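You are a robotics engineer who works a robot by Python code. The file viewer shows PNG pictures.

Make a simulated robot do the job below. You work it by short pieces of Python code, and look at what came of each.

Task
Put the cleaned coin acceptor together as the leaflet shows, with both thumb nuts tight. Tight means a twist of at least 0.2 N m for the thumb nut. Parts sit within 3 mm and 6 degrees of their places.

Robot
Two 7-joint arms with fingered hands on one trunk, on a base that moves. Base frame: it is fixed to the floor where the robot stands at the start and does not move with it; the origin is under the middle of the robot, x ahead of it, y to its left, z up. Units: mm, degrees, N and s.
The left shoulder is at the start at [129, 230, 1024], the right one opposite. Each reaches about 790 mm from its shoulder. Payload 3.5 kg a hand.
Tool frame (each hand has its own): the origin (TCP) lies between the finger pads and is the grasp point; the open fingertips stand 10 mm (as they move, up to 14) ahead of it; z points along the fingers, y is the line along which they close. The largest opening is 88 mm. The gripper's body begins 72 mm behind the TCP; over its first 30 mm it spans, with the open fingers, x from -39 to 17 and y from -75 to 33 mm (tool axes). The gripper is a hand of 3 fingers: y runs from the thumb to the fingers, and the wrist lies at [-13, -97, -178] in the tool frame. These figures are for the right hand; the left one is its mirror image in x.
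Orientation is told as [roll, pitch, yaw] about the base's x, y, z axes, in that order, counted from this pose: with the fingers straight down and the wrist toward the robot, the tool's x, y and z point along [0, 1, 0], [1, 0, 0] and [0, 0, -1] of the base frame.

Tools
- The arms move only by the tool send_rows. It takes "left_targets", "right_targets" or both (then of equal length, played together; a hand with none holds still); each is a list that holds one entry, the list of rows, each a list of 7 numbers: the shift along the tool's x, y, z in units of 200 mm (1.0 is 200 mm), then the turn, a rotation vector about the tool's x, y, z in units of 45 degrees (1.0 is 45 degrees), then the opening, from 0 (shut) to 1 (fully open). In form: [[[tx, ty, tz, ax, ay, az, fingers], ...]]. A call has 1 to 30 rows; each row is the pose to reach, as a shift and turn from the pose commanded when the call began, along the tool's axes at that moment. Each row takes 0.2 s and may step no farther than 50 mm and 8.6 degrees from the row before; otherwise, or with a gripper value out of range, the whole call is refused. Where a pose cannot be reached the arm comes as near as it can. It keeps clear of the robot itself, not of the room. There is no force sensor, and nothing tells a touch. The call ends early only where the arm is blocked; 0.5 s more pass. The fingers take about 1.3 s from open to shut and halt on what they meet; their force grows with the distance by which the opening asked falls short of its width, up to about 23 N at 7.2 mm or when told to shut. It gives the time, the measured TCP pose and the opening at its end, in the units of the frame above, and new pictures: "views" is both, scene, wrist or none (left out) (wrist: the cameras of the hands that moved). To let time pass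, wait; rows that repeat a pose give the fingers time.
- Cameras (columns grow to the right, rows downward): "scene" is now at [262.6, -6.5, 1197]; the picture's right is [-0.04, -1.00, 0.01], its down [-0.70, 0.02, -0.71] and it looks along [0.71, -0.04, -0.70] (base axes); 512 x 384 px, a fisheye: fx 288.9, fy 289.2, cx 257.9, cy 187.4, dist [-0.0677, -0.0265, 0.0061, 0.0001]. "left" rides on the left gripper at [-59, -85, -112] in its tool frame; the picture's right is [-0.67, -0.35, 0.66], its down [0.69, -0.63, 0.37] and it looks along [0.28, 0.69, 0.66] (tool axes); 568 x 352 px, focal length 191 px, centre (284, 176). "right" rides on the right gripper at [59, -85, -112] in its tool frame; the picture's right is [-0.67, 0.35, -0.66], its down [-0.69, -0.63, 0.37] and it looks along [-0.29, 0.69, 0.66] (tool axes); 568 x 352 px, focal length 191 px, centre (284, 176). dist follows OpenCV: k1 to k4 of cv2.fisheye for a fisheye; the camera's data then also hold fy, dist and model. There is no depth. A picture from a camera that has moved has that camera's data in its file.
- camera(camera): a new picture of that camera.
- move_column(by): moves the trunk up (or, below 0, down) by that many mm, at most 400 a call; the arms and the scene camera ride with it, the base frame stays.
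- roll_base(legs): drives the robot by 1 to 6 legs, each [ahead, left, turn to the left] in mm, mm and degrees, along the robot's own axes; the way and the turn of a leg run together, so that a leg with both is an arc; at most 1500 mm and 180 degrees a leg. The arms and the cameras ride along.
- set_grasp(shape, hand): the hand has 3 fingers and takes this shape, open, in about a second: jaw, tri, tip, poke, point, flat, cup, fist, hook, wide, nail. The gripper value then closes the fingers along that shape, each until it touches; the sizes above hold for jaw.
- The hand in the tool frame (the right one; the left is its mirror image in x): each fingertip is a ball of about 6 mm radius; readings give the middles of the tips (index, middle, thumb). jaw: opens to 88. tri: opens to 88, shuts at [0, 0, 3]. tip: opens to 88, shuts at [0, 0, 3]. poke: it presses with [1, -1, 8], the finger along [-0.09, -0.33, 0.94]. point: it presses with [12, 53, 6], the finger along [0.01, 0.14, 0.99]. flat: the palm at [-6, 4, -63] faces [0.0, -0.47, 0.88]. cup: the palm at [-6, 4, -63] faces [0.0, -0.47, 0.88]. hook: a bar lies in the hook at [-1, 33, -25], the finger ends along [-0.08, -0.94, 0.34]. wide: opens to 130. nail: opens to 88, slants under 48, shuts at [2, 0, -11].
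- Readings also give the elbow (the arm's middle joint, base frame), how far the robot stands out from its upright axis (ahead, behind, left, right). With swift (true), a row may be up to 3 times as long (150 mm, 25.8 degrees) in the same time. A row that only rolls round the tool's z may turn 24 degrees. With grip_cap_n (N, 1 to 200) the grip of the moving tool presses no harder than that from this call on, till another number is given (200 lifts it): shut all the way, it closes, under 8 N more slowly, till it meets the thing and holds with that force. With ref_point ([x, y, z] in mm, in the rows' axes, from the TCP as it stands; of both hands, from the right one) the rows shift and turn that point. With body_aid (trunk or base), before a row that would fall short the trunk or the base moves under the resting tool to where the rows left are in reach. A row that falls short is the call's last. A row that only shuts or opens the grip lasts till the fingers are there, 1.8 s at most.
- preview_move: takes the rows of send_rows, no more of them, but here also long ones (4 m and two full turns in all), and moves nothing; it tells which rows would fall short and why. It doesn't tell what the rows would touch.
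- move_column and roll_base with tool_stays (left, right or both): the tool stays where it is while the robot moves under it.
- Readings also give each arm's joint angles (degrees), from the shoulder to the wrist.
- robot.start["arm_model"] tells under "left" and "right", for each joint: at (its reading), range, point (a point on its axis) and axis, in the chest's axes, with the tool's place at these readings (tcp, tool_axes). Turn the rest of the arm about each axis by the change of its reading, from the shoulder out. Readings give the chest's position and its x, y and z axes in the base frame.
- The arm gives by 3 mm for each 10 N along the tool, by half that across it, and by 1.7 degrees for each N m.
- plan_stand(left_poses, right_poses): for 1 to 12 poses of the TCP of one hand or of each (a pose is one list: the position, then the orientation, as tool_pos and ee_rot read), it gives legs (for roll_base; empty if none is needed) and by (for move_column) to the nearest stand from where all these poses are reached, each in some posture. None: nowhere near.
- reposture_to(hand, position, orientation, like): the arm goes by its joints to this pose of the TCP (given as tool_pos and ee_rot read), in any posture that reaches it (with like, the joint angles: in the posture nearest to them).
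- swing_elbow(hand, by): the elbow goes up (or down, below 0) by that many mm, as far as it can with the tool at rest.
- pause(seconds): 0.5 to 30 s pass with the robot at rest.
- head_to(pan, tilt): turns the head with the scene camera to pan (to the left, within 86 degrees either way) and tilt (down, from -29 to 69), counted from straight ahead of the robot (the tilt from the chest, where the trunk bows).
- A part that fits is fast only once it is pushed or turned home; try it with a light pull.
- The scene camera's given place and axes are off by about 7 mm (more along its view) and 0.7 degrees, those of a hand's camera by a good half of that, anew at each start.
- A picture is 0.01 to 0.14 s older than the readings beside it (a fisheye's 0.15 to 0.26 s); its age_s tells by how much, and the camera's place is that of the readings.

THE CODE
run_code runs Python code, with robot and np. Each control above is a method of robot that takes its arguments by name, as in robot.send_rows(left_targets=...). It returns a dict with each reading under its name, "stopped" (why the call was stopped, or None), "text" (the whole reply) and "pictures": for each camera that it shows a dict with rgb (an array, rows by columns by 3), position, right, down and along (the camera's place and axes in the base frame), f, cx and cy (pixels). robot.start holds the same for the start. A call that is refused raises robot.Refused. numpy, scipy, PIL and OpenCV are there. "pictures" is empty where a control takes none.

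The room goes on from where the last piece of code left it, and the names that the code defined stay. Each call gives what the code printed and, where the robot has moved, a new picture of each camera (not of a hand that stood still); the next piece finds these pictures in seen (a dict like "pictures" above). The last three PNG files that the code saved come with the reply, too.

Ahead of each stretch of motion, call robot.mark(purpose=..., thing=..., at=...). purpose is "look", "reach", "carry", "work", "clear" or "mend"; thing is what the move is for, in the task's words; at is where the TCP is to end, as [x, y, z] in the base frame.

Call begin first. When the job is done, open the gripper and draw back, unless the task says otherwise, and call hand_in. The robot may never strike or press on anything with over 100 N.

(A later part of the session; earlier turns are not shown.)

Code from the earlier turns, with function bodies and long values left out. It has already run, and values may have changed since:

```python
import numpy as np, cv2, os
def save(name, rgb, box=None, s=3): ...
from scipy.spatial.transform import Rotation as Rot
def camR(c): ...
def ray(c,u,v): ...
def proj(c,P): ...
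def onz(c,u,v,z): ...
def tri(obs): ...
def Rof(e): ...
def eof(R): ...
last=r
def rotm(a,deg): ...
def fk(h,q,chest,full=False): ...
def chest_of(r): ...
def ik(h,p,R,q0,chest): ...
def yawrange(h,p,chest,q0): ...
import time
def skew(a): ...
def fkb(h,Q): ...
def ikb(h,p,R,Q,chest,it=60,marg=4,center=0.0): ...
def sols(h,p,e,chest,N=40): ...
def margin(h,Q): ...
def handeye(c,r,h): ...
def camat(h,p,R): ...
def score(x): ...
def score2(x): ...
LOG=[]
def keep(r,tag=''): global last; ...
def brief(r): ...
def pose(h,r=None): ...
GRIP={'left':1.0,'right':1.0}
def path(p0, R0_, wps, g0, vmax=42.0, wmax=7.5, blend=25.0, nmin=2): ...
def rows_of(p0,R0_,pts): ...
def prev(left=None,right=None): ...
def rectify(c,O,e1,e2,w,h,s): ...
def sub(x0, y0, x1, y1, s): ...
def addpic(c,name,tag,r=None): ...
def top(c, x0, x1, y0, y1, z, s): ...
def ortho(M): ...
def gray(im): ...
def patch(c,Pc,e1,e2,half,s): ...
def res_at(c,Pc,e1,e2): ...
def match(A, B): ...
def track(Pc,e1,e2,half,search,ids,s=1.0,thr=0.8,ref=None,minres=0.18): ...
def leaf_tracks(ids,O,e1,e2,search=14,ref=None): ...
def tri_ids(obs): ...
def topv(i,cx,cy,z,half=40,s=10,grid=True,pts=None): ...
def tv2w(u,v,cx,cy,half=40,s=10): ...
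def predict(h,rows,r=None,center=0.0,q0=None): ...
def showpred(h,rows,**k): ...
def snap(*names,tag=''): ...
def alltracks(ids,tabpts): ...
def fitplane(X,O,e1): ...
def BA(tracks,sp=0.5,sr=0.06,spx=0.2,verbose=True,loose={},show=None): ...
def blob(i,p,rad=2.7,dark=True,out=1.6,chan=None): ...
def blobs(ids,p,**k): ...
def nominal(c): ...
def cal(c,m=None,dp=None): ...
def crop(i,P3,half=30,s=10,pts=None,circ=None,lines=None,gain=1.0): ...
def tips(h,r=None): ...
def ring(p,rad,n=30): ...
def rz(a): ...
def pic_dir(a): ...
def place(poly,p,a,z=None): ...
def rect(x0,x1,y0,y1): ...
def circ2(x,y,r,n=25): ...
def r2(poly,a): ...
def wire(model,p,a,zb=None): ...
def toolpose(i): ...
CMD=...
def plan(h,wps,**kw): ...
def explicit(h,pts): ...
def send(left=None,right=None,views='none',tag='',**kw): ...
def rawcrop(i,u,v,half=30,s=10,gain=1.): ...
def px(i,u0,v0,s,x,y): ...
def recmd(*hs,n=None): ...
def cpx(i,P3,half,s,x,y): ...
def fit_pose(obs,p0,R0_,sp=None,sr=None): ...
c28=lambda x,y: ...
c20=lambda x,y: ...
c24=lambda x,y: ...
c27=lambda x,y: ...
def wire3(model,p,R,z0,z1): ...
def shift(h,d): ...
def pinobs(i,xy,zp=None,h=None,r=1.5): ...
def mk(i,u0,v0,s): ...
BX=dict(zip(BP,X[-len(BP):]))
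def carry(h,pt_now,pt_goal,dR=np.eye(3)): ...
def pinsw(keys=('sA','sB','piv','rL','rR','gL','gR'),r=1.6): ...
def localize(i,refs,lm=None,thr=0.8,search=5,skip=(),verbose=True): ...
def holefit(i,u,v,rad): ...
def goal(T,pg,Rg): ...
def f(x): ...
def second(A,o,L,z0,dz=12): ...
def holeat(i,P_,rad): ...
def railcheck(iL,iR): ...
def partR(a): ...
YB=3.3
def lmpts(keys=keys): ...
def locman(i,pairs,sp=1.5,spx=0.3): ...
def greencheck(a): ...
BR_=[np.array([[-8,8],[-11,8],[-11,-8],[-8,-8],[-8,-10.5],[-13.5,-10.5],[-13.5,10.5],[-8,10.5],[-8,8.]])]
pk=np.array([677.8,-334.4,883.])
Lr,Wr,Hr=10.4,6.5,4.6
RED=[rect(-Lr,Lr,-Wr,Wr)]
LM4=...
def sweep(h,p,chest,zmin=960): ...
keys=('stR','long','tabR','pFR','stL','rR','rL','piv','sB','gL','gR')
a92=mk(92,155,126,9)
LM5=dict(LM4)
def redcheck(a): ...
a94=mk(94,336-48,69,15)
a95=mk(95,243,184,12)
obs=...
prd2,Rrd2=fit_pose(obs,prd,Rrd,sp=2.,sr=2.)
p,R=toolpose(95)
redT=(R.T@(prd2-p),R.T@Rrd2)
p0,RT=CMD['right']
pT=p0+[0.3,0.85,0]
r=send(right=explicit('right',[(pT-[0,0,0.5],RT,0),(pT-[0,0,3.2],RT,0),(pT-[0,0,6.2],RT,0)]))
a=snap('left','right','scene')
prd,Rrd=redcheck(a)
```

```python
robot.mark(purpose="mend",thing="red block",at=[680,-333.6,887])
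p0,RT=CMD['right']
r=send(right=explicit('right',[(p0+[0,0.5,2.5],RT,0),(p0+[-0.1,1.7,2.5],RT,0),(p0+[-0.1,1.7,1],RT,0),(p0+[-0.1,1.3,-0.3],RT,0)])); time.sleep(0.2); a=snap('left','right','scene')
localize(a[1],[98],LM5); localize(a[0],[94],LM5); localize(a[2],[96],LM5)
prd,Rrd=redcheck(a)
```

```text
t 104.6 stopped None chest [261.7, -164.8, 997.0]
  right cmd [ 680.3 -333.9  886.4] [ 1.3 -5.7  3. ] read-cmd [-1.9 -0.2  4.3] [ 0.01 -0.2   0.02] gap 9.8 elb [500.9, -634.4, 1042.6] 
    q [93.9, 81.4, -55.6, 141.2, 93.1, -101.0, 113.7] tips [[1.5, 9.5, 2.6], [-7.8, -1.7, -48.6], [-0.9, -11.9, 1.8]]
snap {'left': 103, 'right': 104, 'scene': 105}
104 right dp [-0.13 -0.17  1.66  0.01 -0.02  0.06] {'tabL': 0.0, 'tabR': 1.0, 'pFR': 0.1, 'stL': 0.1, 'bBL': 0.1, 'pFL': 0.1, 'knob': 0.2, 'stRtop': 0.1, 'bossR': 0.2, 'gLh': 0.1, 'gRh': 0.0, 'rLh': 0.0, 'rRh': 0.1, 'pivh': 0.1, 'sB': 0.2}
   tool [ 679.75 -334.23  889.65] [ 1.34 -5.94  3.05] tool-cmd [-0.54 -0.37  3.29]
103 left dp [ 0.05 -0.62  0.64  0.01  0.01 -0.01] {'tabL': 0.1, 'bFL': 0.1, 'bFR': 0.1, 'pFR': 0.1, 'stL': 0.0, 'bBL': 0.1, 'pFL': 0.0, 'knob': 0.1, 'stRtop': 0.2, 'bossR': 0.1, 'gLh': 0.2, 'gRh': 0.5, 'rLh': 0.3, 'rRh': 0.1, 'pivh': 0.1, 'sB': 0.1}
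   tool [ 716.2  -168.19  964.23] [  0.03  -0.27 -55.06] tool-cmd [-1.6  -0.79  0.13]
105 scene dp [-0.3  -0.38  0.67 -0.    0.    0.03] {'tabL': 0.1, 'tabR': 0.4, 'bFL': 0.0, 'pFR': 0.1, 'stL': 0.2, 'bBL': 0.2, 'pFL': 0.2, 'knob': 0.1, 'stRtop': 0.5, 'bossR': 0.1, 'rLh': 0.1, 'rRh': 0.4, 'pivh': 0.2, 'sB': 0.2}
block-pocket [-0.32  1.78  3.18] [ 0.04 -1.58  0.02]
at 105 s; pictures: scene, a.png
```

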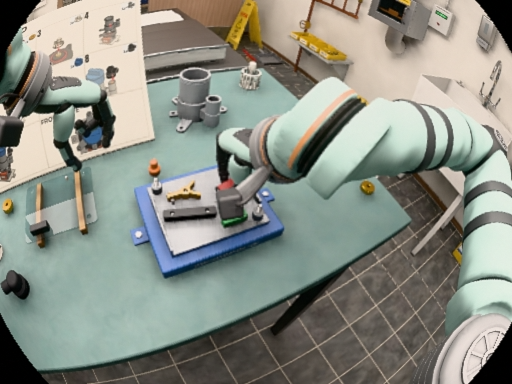

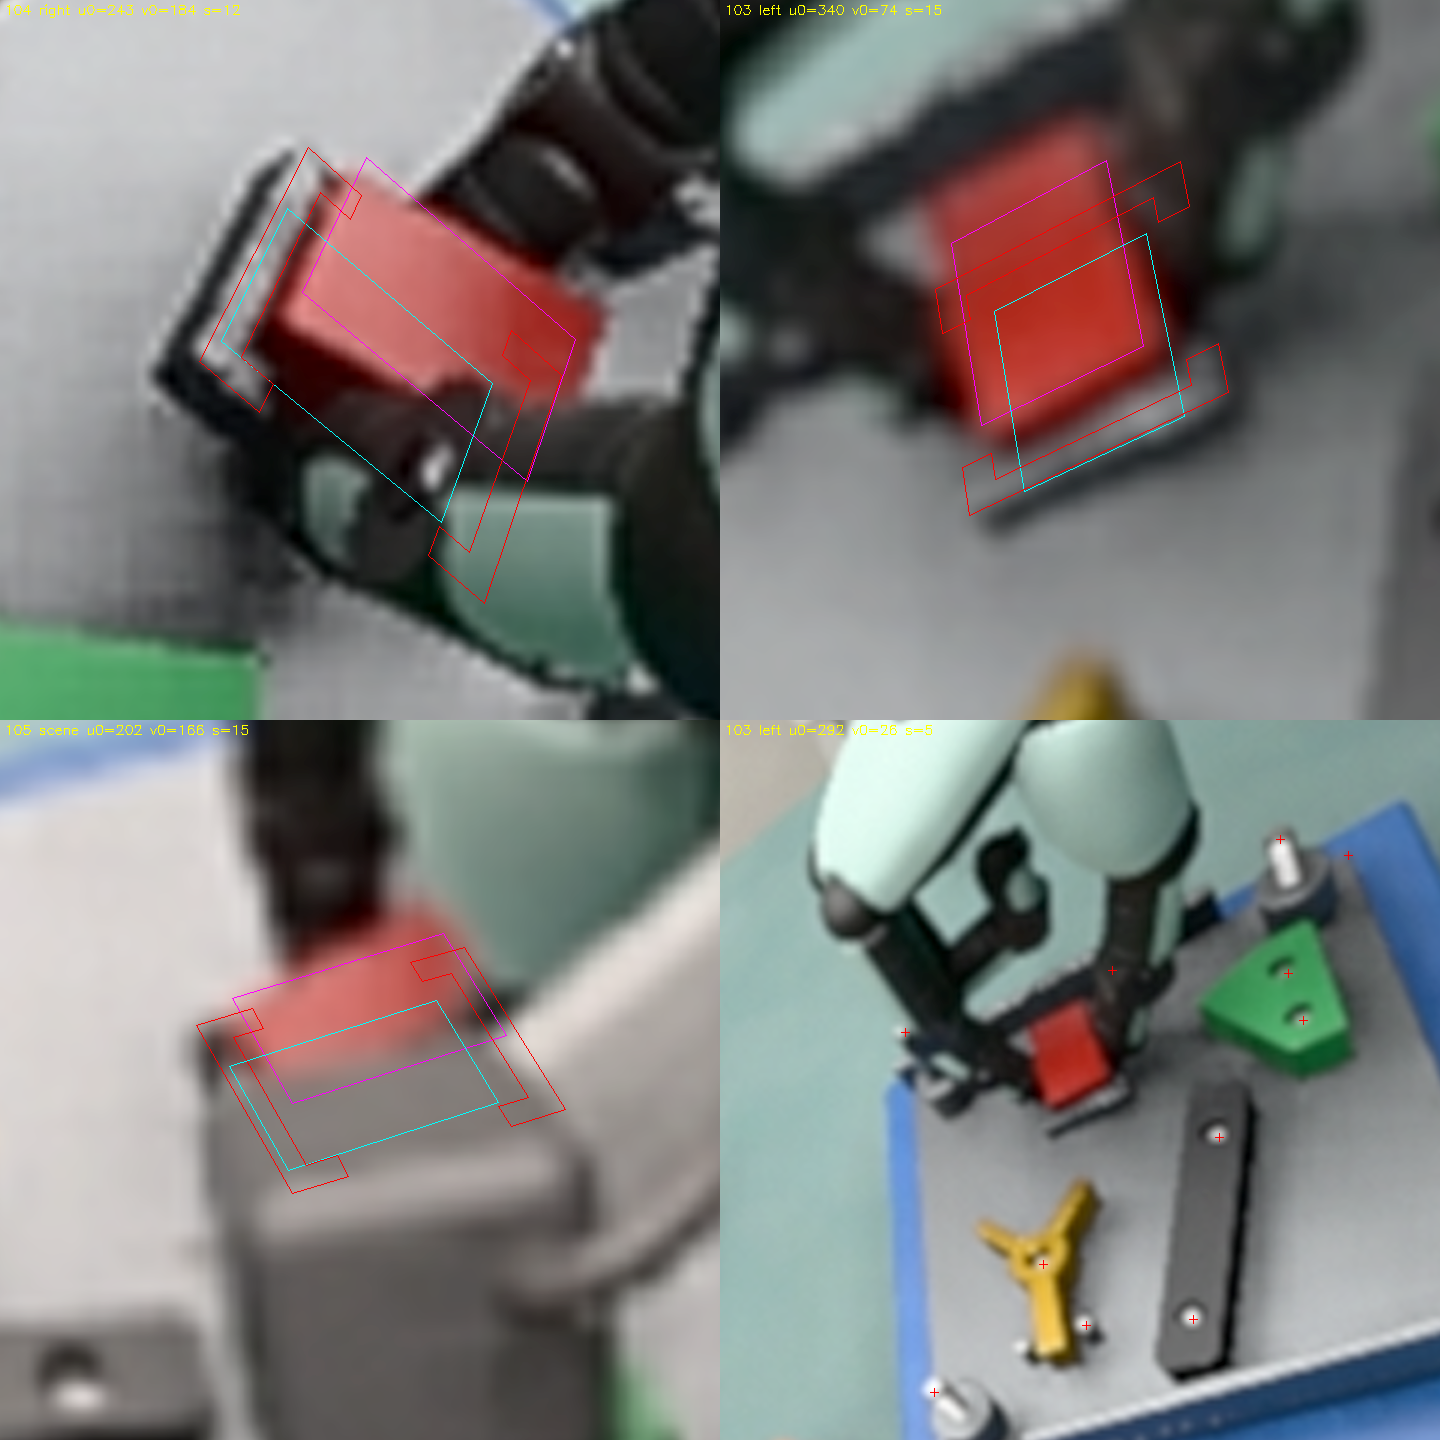

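```python
a104=mk(104,243,184,12); a103=mk(103,340-48,74,15); a105=mk(105,202,166-48,15)
obs=[((-Lr,-Wr,Hr),a104(274,317)),((-Lr,Wr,Hr),a104(345,178)),((Lr,Wr,Hr),a104(607,315)),((Lr,-Wr,Hr),a103(1088,108)),((Lr,Wr,Hr),a103(918,190)),((-Lr,Wr,Hr),a103(978,441)),((-Lr,-Wr,Hr),a103(1150,362)),((Lr,Wr,Hr),a105(425,893))]
p2,R2=fit_pose(obs,prd,Rrd@rotm([0,1,0],-15),sp=3.); PB=partR(YB)
print(PB.T@(p2-pk),Rot.from_matrix(PB.T@R2).as_rotvec(degrees=True))
for s1 in(-1,1):
    for s2 in(-1,1): print('bottom corner',s1,s2,PB.T@(p2+R2@[s1*Lr,s2*Wr,-Hr]-pk))
W=wire3(RED,p2,R2,-Hr,Hr)+[(x,(255,255,0)) for x in wire(BR_,pk,YB)]
save('a.png',np.hstack([crop(104,p2,24,15,gain=1.6,lines=W),crop(103,p2,24,15,gain=1.6,lines=W)]),None,1)
save('b.png',np.hstack([crop(104,p2,24,15,gain=1.8),crop(103,p2,24,15,gain=1.8)]),None,1)
W=[(x,(255,0,0)) for x in wire(BR_,pk,YB)]
save('c.png',np.vstack([np.hstack([crop(i,pk,20,18,lines=W) for i in(81,69)]),np.hstack([crop(i,pk,20,18,lines=W) for i in(60,49)])]),None,1)
```

```text
rms 0.59
[-0.26 -0.52  5.17] [  0.71 -27.32  -2.  ]
bottom corner -1 -1 [-7.58 -6.62 -3.81]
bottom corner -1 1 [-7.18  6.38 -3.55]
bottom corner 1 -1 [10.89 -7.37  5.73]
bottom corner 1 1 [11.29  5.62  5.99]
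at 105 s; pictures: a.png, b.png, c.png
```

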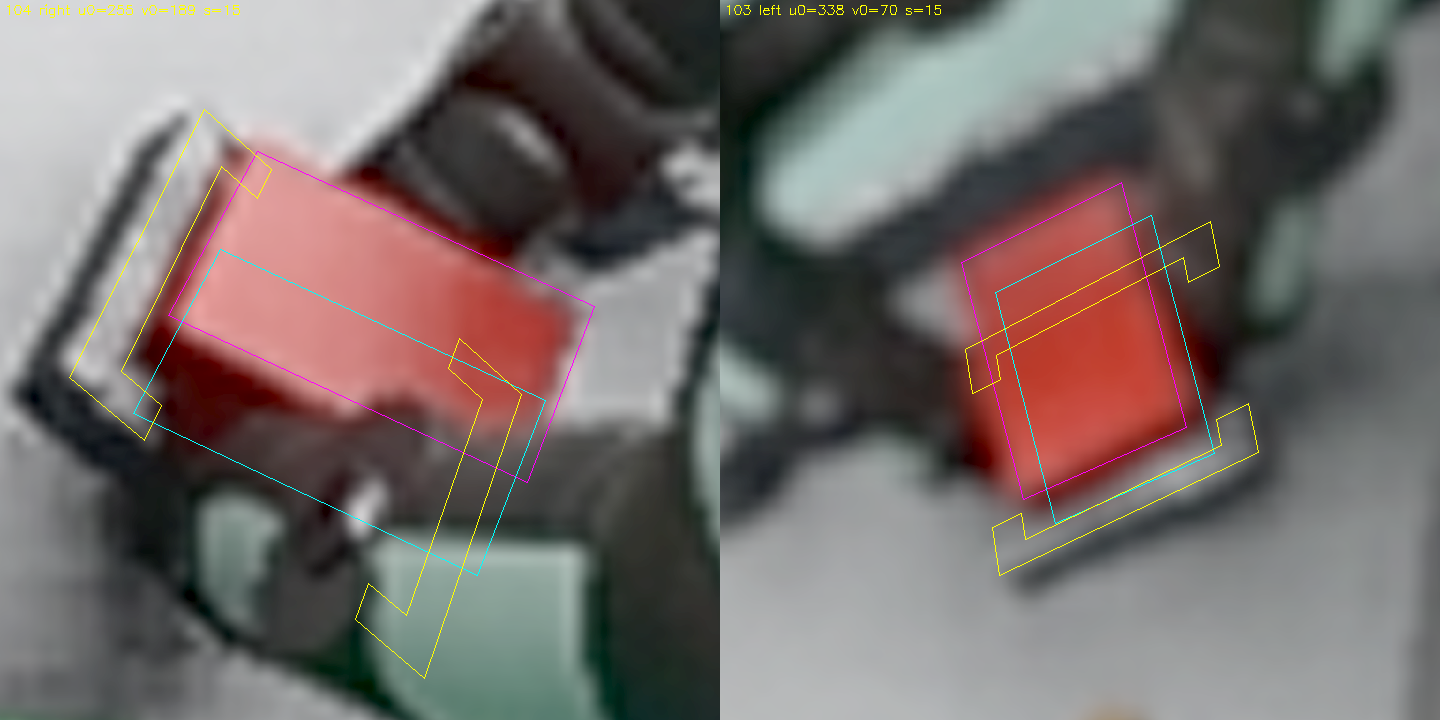

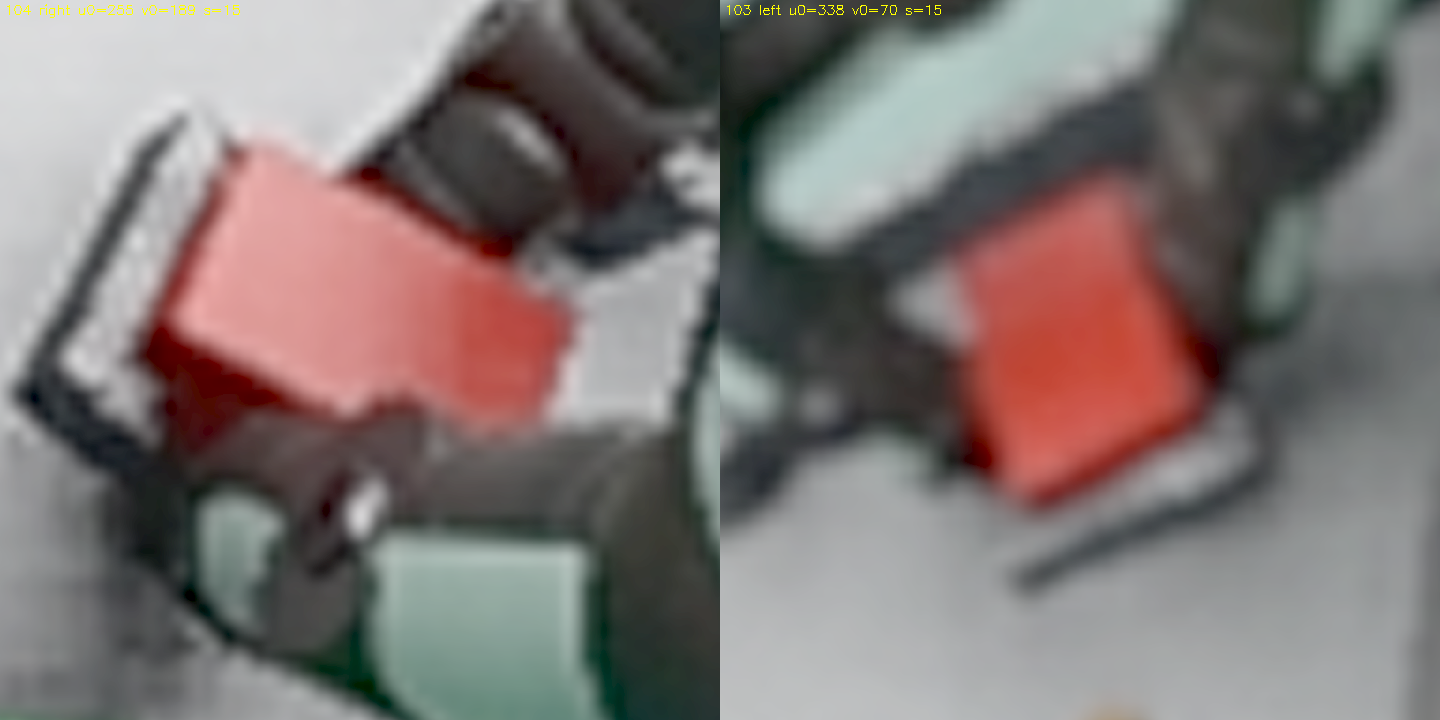

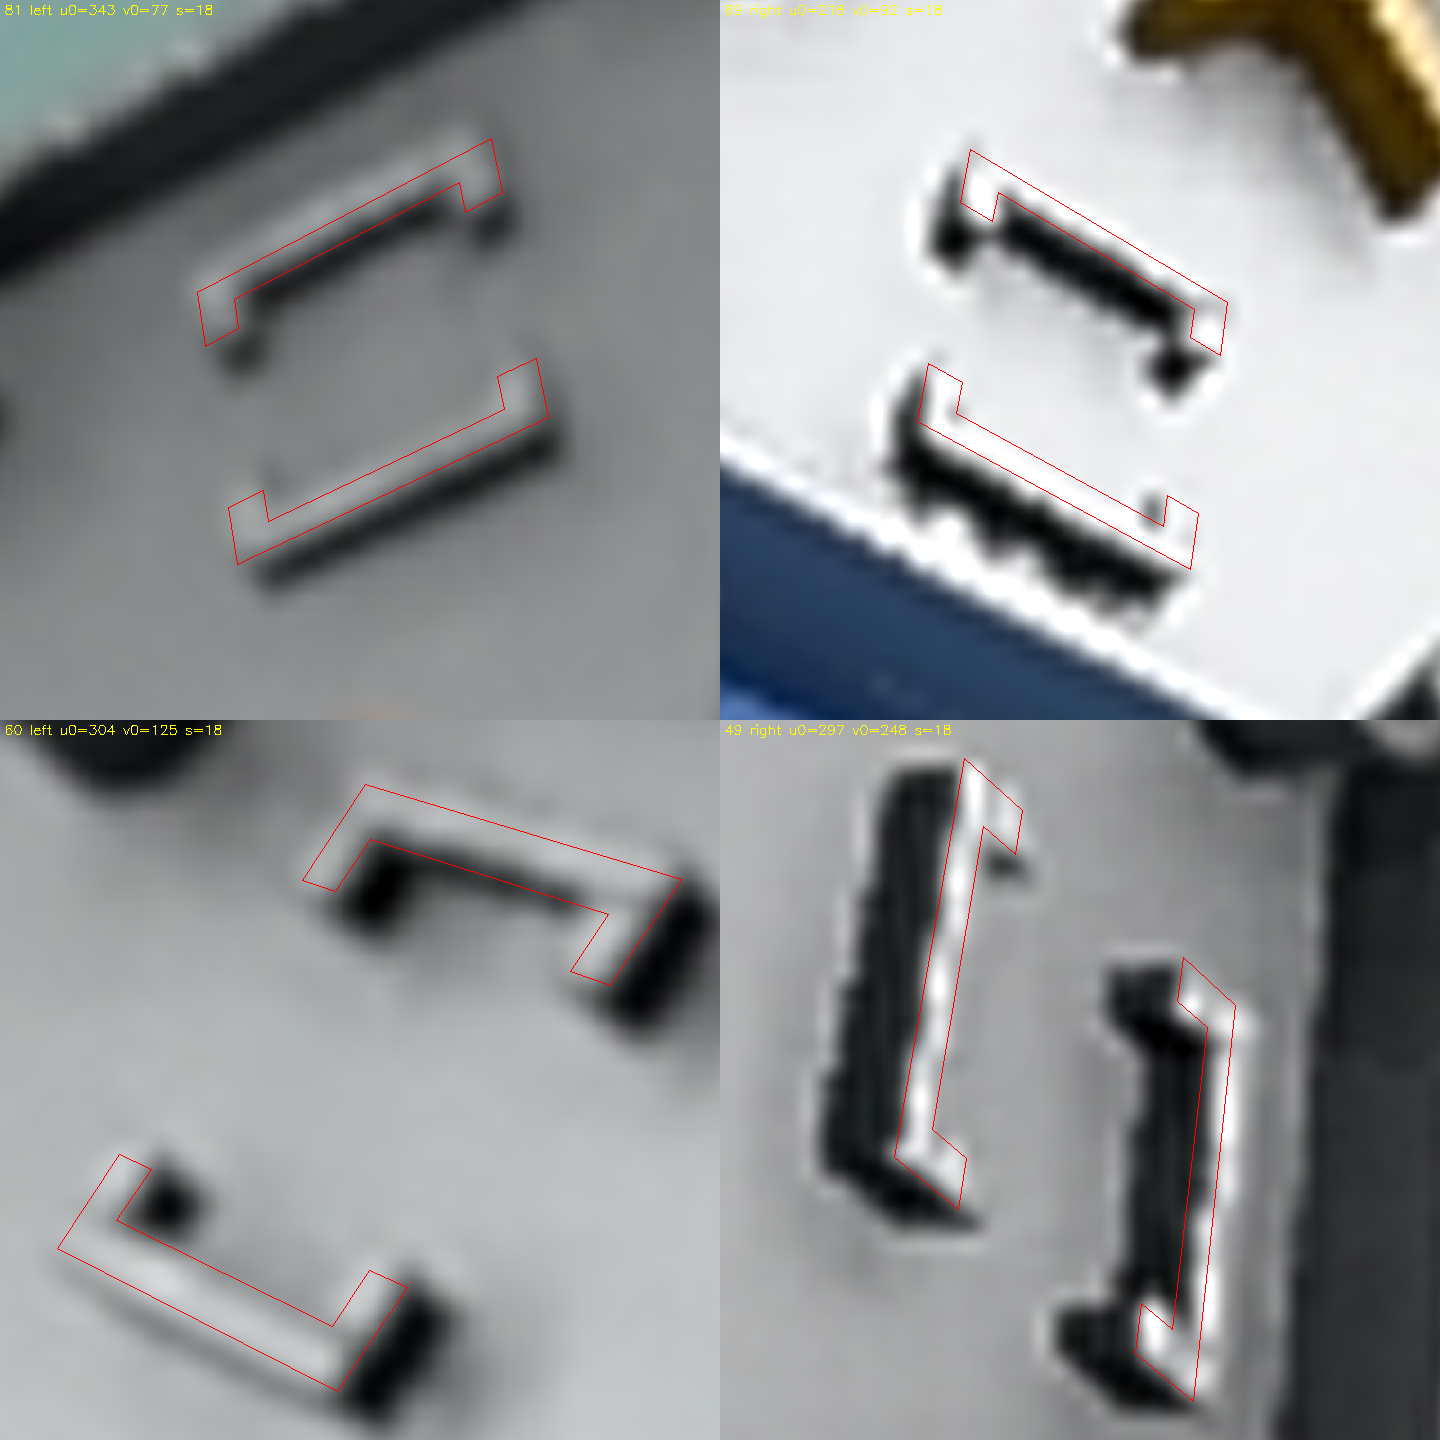

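```python
import inspect
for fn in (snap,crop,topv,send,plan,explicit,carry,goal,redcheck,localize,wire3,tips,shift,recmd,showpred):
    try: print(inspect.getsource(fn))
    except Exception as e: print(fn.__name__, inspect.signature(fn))
a=snap('left','right','scene'); print(a)
print(pose('right'),CMD['right'],GRIP)
```

```text
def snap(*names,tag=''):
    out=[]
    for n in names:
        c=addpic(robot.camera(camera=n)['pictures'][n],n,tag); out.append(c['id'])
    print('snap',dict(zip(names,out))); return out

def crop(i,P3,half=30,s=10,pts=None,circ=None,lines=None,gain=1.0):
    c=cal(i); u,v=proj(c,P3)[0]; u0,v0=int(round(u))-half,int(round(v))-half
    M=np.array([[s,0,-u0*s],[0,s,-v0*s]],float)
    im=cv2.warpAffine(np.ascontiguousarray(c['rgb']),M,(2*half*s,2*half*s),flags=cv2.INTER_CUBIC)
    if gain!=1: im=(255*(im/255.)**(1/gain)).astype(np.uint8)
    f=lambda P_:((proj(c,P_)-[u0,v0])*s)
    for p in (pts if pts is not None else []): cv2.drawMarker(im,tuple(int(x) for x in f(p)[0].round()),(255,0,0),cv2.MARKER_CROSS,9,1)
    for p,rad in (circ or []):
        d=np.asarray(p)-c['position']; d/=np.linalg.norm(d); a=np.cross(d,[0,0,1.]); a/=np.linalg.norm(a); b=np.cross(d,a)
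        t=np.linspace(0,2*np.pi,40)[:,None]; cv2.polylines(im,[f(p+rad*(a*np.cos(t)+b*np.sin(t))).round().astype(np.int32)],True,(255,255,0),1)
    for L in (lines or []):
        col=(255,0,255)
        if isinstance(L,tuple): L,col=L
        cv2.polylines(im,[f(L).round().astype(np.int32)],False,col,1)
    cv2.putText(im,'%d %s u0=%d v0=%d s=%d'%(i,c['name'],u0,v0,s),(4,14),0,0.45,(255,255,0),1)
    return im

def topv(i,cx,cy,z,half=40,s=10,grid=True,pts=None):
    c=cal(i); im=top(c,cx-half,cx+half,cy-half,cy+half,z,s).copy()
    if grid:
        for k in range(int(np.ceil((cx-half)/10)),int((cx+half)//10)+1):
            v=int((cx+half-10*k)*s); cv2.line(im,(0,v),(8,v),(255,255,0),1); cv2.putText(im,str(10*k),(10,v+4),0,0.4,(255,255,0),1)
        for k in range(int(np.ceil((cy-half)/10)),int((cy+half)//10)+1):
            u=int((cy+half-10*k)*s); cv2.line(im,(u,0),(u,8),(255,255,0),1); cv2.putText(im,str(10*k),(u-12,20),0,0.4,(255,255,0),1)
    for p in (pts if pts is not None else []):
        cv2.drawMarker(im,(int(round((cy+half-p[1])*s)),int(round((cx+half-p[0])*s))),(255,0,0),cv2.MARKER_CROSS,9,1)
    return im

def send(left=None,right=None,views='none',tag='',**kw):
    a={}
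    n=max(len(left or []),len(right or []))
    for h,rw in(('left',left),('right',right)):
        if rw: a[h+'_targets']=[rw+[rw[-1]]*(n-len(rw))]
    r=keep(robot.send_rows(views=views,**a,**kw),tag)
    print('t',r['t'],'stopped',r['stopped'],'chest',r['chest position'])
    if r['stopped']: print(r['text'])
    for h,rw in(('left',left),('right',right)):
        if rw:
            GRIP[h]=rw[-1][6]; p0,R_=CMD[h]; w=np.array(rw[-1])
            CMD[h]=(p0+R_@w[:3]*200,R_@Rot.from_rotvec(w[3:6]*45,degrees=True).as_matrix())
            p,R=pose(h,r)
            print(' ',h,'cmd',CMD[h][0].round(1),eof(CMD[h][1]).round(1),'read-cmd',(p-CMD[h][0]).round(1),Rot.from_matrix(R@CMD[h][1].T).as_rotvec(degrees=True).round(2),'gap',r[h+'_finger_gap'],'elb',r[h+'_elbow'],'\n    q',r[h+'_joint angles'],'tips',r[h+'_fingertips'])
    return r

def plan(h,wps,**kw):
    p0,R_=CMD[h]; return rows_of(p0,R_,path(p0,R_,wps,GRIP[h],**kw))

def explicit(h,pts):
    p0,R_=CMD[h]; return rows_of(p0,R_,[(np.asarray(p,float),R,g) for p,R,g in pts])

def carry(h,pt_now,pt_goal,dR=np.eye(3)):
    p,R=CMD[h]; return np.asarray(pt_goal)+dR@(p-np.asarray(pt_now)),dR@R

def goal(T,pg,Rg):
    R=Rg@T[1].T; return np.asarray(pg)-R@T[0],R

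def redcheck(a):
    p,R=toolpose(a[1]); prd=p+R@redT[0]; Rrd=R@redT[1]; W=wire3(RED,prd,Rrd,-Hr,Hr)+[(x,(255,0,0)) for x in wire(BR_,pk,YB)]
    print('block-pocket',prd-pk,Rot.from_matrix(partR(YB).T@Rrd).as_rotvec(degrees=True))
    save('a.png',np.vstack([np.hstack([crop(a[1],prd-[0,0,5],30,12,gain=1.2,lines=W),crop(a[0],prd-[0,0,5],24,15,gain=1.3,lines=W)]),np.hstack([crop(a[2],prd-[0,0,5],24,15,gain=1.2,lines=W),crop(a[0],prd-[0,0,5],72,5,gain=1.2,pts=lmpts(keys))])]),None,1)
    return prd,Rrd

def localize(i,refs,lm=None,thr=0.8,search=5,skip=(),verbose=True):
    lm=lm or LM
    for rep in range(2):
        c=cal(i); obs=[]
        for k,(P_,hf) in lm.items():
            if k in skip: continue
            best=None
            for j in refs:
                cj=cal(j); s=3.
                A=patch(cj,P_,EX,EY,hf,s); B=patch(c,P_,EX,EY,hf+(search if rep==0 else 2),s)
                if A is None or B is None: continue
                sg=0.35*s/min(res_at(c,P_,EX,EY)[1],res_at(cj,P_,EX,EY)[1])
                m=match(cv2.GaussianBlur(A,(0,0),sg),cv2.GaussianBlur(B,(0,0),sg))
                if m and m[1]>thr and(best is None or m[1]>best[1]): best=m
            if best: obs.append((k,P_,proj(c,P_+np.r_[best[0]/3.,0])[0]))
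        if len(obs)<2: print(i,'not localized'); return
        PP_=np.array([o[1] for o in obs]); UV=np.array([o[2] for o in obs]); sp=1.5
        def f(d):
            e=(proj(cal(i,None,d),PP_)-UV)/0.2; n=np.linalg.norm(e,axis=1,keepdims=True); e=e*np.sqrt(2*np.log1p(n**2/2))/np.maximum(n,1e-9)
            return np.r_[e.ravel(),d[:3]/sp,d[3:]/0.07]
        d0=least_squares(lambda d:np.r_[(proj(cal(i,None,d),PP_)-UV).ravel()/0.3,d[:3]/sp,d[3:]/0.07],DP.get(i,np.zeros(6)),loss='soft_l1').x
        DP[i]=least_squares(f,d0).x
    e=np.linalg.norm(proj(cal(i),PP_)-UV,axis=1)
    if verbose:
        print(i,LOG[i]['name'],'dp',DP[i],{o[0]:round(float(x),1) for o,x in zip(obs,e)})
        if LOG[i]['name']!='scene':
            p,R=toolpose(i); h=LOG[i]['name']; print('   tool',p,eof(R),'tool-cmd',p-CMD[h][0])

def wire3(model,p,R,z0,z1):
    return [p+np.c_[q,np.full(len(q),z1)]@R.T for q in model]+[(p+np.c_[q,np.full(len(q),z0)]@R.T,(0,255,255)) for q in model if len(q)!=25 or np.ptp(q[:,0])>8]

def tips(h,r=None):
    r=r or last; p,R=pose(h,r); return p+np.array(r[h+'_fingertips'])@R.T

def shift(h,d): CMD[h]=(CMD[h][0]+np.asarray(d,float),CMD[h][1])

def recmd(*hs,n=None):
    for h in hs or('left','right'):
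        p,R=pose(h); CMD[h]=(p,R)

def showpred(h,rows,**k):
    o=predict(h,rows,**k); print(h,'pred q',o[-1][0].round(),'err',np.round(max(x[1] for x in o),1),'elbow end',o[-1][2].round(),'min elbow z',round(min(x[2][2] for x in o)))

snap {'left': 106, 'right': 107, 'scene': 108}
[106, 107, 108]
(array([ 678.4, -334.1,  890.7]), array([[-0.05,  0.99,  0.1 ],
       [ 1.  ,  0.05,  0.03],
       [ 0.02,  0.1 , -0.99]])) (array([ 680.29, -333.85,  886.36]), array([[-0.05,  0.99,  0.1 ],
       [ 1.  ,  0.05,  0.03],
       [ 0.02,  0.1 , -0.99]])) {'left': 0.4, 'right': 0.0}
at 105 s; pictures: none, as the robot has not moved
```

```python
P=np.array([677.8,-334.4,885])
print(tips('right'), last['right_finger_gap'])
W=[(x,(255,0,0)) for x in wire(BR_,pk,YB)]
save('a.png',np.vstack([np.hstack([crop(107,P,45,8,gain=1.2),crop(106,P,30,12,gain=1.3)]),np.hstack([crop(108,P,30,12,gain=1.2),crop(106,P+[10,0,10],72,5,gain=1.2)])]),None,1)
save('b.png',LOG[108]['rgb'],None,2)
save('c.png',np.vstack([LOG[106]['rgb'],LOG[107]['rgb']]),None,2)
```

```text
[[ 688.02 -332.04  889.12]
 [ 672.21 -343.34  938.68]
 [ 666.81 -335.57  887.67]] 9.8
at 105 s; pictures: a.png, b.png, c.png
```

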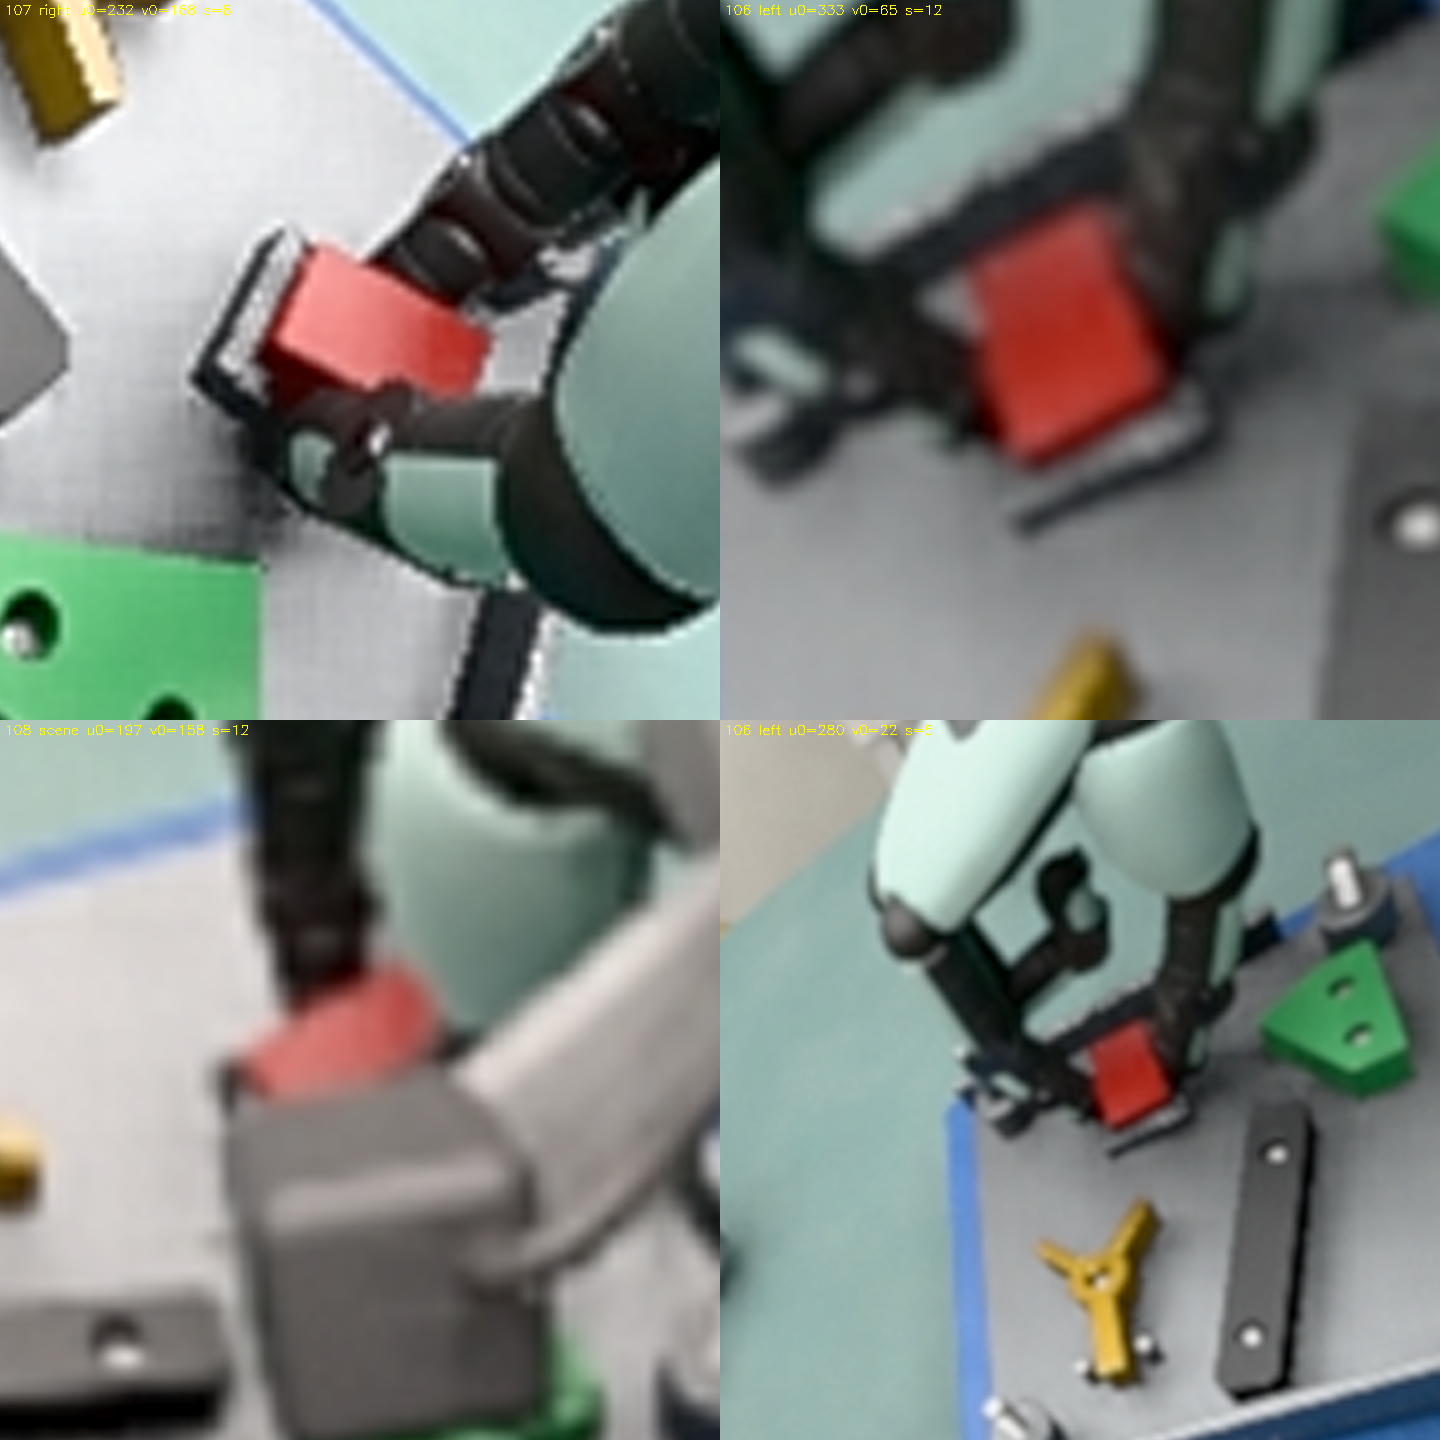

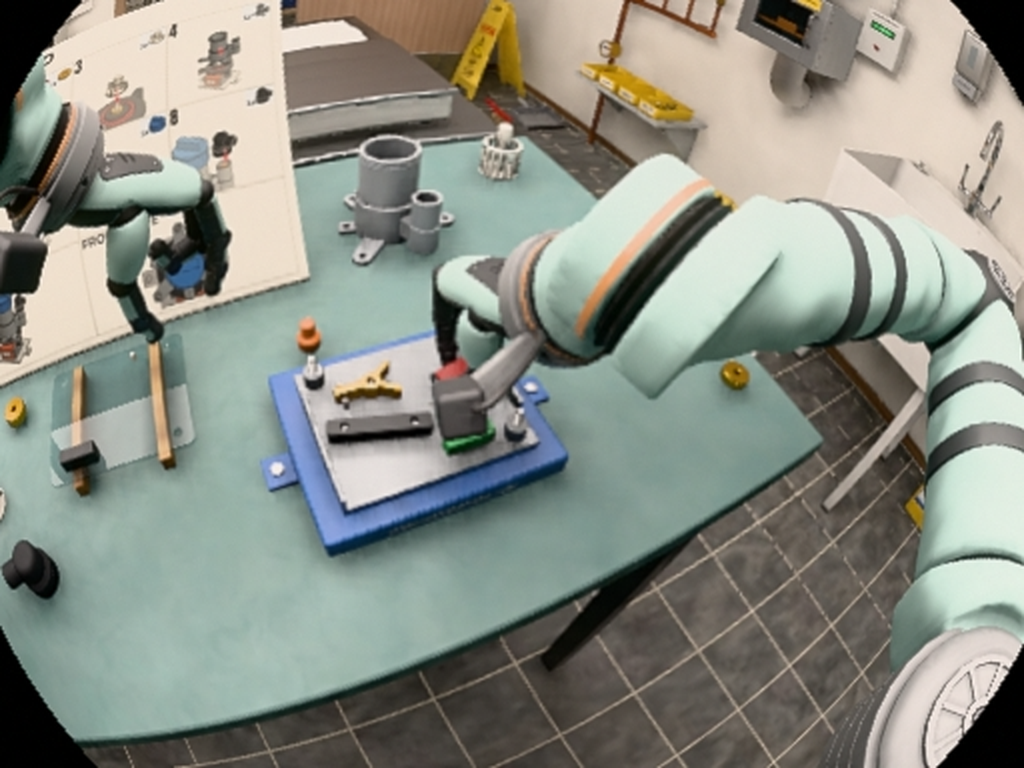

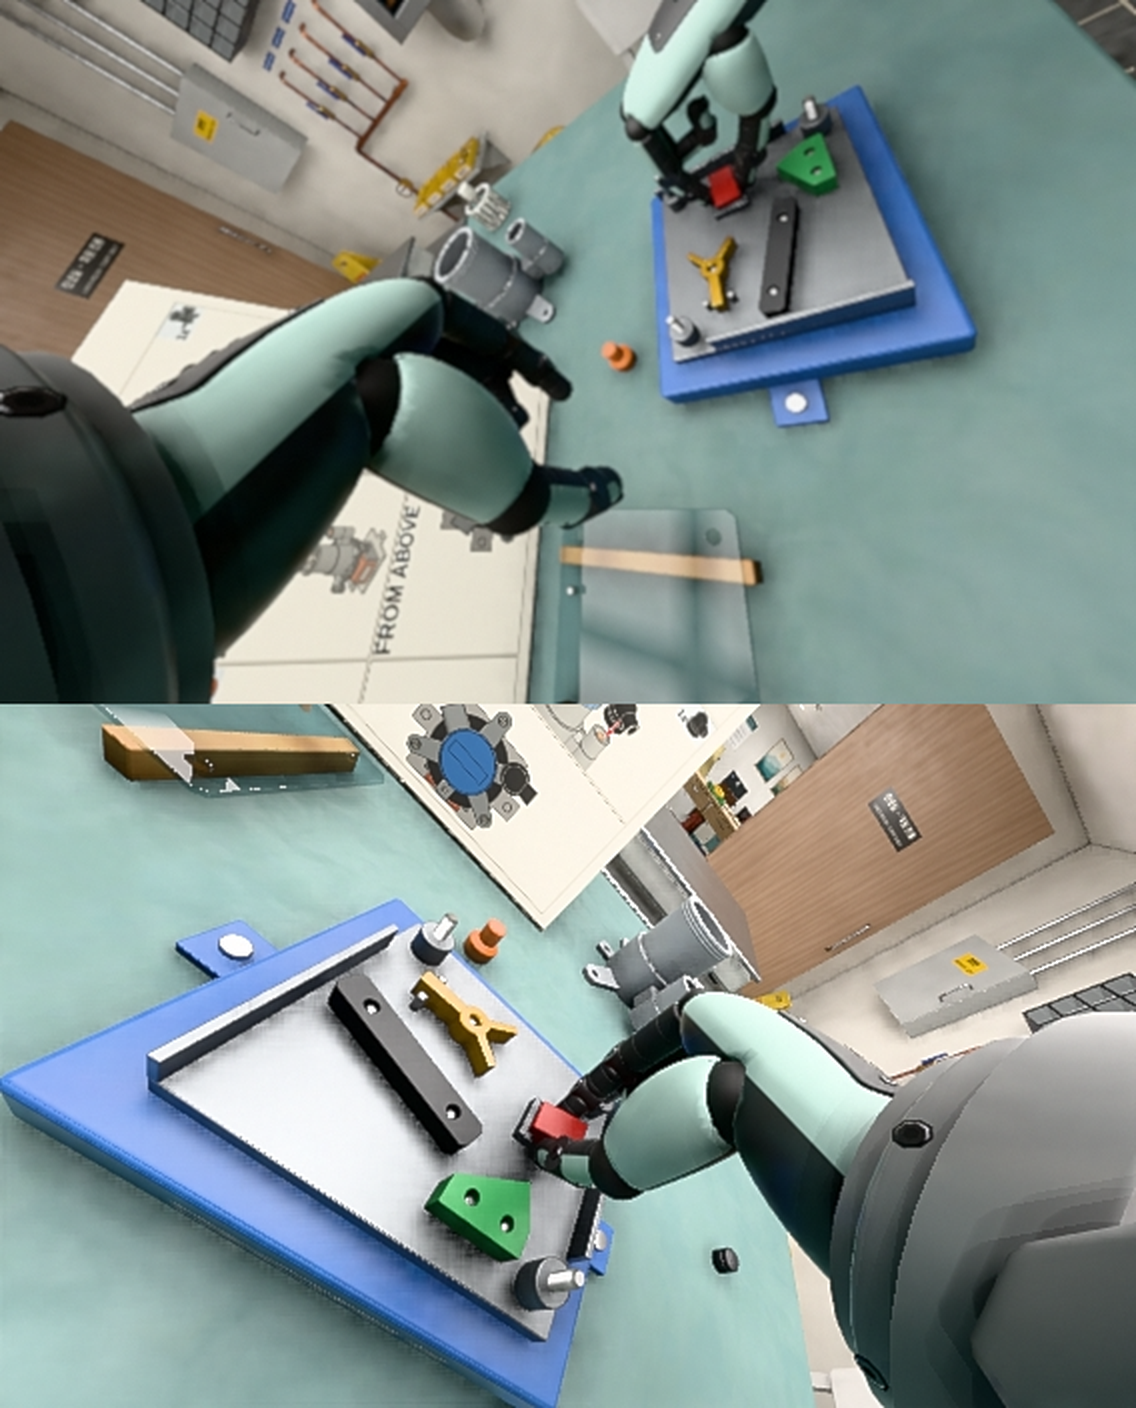

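```python
p,R=CMD['right']
robot.mark(purpose='mend',thing='red block',at=[680,-334,890])
rows=explicit('right',[(p+[0,0,2.0],R,0.0),(p+[0,0,3.2],R,0.24),(p+[0,0,3.2],R,0.24)])
r=send(right=rows)
time.sleep(0.2)
a=snap('left','right','scene')
P=np.array([677.8,-334.4,885])
save('a.png',np.vstack([np.hstack([crop(a[1],P,45,8,gain=1.2),crop(a[0],P,30,12,gain=1.3)]),np.hstack([crop(a[2],P,30,12,gain=1.2),crop(a[0],P+[10,0,10],72,5,gain=1.2)])]),None,1)
```

```text
t 105.6 stopped None chest [263.1, -164.0, 997.5]
  right cmd [ 680.3 -333.9  889.6] [ 1.3 -5.7  3. ] read-cmd [-1.7  0.1  1.4] [ 0.1  -0.09  0.03] gap 17.5 elb [498.4, -635.2, 1044.6] 
    q [94.2, 81.4, -55.6, 141.2, 93.5, -101.1, 113.8] tips [[0.5, 12.7, 2.5], [-7.8, -1.7, -48.6], [-0.1, -16.9, 1.9]]
snap {'left': 109, 'right': 110, 'scene': 111}
at 106 s; pictures: scene, right, a.png
```

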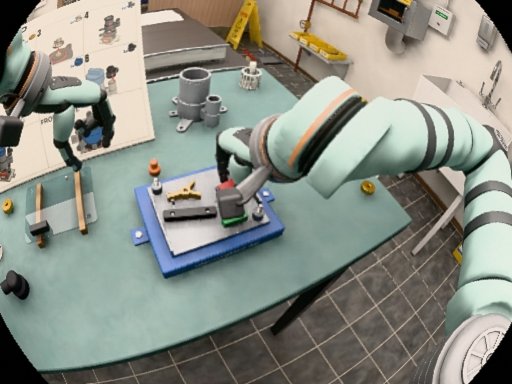

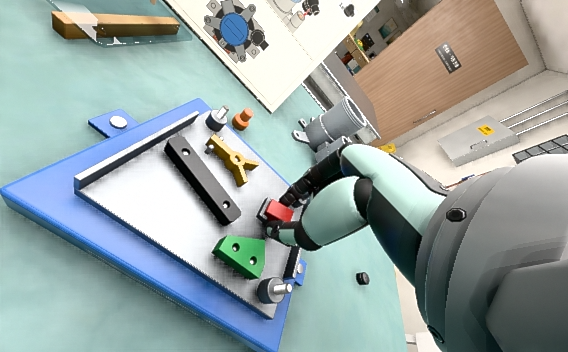

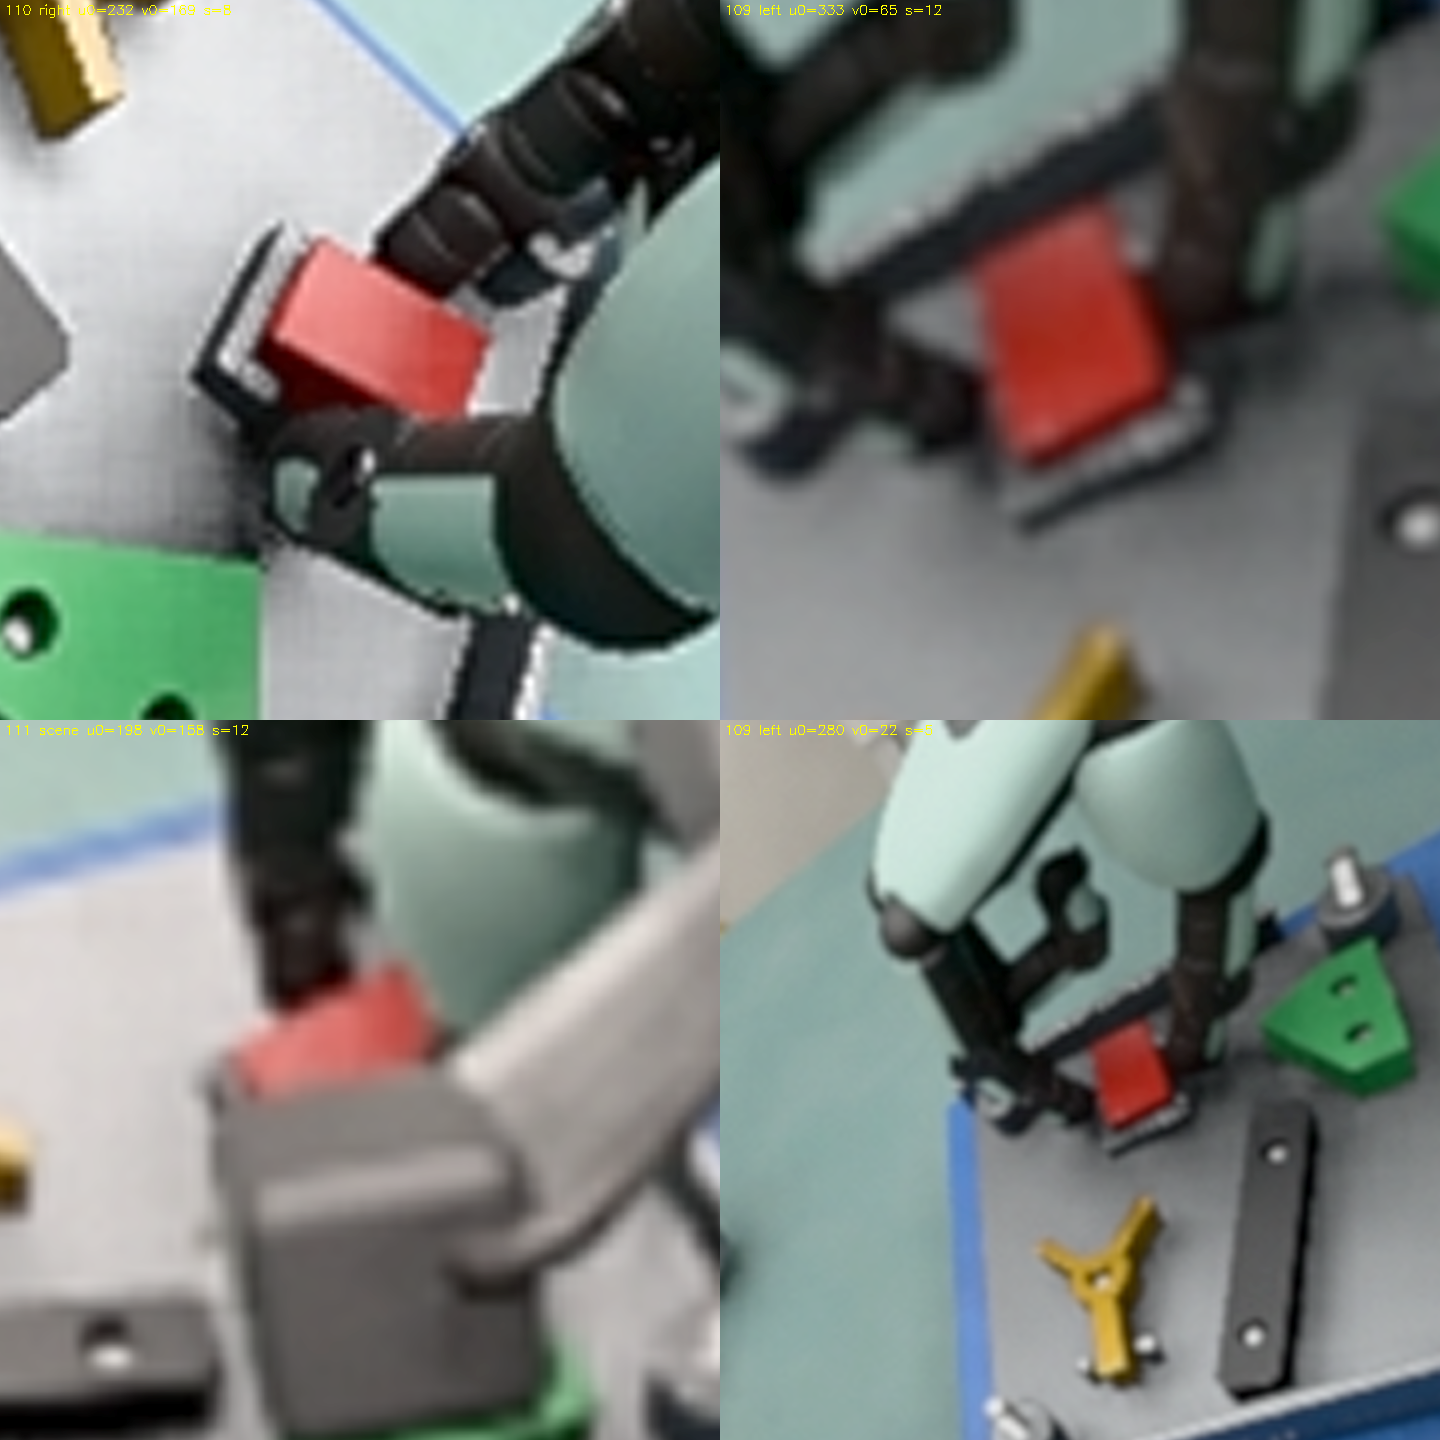

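```python
localize(109,[94,87,77,51],LM5); localize(110,[98,92,52,46],LM5); localize(111,[96,89,83],LM5)
print(RED,BR_,Lr,Wr,Hr,pk)
W=[(x,(255,255,0)) for x in wire(BR_,pk,YB)]
save('a.png',np.hstack([crop(110,P,30,12,gain=1.3),crop(109,P,18,20,gain=1.5)]),None,1)
save('b.png',np.hstack([crop(110,P,30,12,gain=1.3,lines=W),crop(109,P,18,20,gain=1.5,lines=W)]),None,1)
save('c.png',np.hstack([crop(111,P,18,20,gain=1.2,lines=W),crop(94,P,18,20,gain=1.5)]),None,1)
```

```text
109 left dp [-0.11 -0.65  0.23  0.01  0.   -0.  ] {'tabL': 0.1, 'bFL': 0.1, 'bFR': 0.1, 'pFR': 0.1, 'stL': 0.1, 'bBL': 0.0, 'pFL': 0.2, 'knob': 0.1, 'stRtop': 0.2, 'bossR': 0.0, 'gLh': 0.1, 'gRh': 0.1, 'rLh': 0.1, 'rRh': 0.1, 'pivh': 0.0, 'sB': 0.1}
   tool [ 716.42 -168.14  964.45] [  0.06  -0.26 -55.04] tool-cmd [-1.38 -0.74  0.35]
110 right dp [-0.11 -0.    1.63  0.02 -0.03  0.  ] {'tabL': 0.0, 'tabR': 0.9, 'pFR': 0.1, 'stL': 0.1, 'bBL': 0.2, 'pFL': 0.1, 'knob': 0.1, 'stRtop': 0.0, 'bossR': 0.2, 'gLh': 0.0, 'gRh': 0.1, 'rLh': 0.0, 'rRh': 0.1, 'pivh': 0.1, 'sB': 0.1}
   tool [ 679.95 -333.92  889.97] [ 1.4  -5.78  3.08] tool-cmd [-0.33 -0.07  0.4 ]
111 scene dp [-0.15 -0.23  0.46 -0.01 -0.01  0.05] {'tabL': 0.0, 'tabR': 0.2, 'bFL': 0.0, 'pFR': 0.2, 'stL': 0.2, 'bBL': 0.1, 'pFL': 0.1, 'knob': 0.1, 'stRtop': 0.4, 'bossR': 0.1, 'rLh': 0.0, 'rRh': 0.2, 'pivh': 0.3, 'sB': 0.2}
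[array([[-10.4,  -6.5],
       [ 10.4,  -6.5],
       [ 10.4,   6.5],
       [-10.4,   6.5],
       [-10.4,  -6.5]])] [array([[ -8. ,   8. ],
       [-11. ,   8. ],
       [-11. ,  -8. ],
       [ -8. ,  -8. ],
       [ -8. , -10.5],
       [-13.5, -10.5],
       [-13.5,  10.5],
       [ -8. ,  10.5],
       [ -8. ,   8. ]]), array([[  8. ,   8. ],
       [ 11. ,   8. ],
       [ 11. ,  -8. ],
       [  8. ,  -8. ],
       [  8. , -10.5],
       [ 13.5, -10.5],
       [ 13.5,  10.5],
       [  8. ,  10.5],
       [  8. ,   8. ]])] 10.4 6.5 4.6 [ 677.8 -334.4  883. ]
at 106 s; pictures: a.png, b.png, c.png
```

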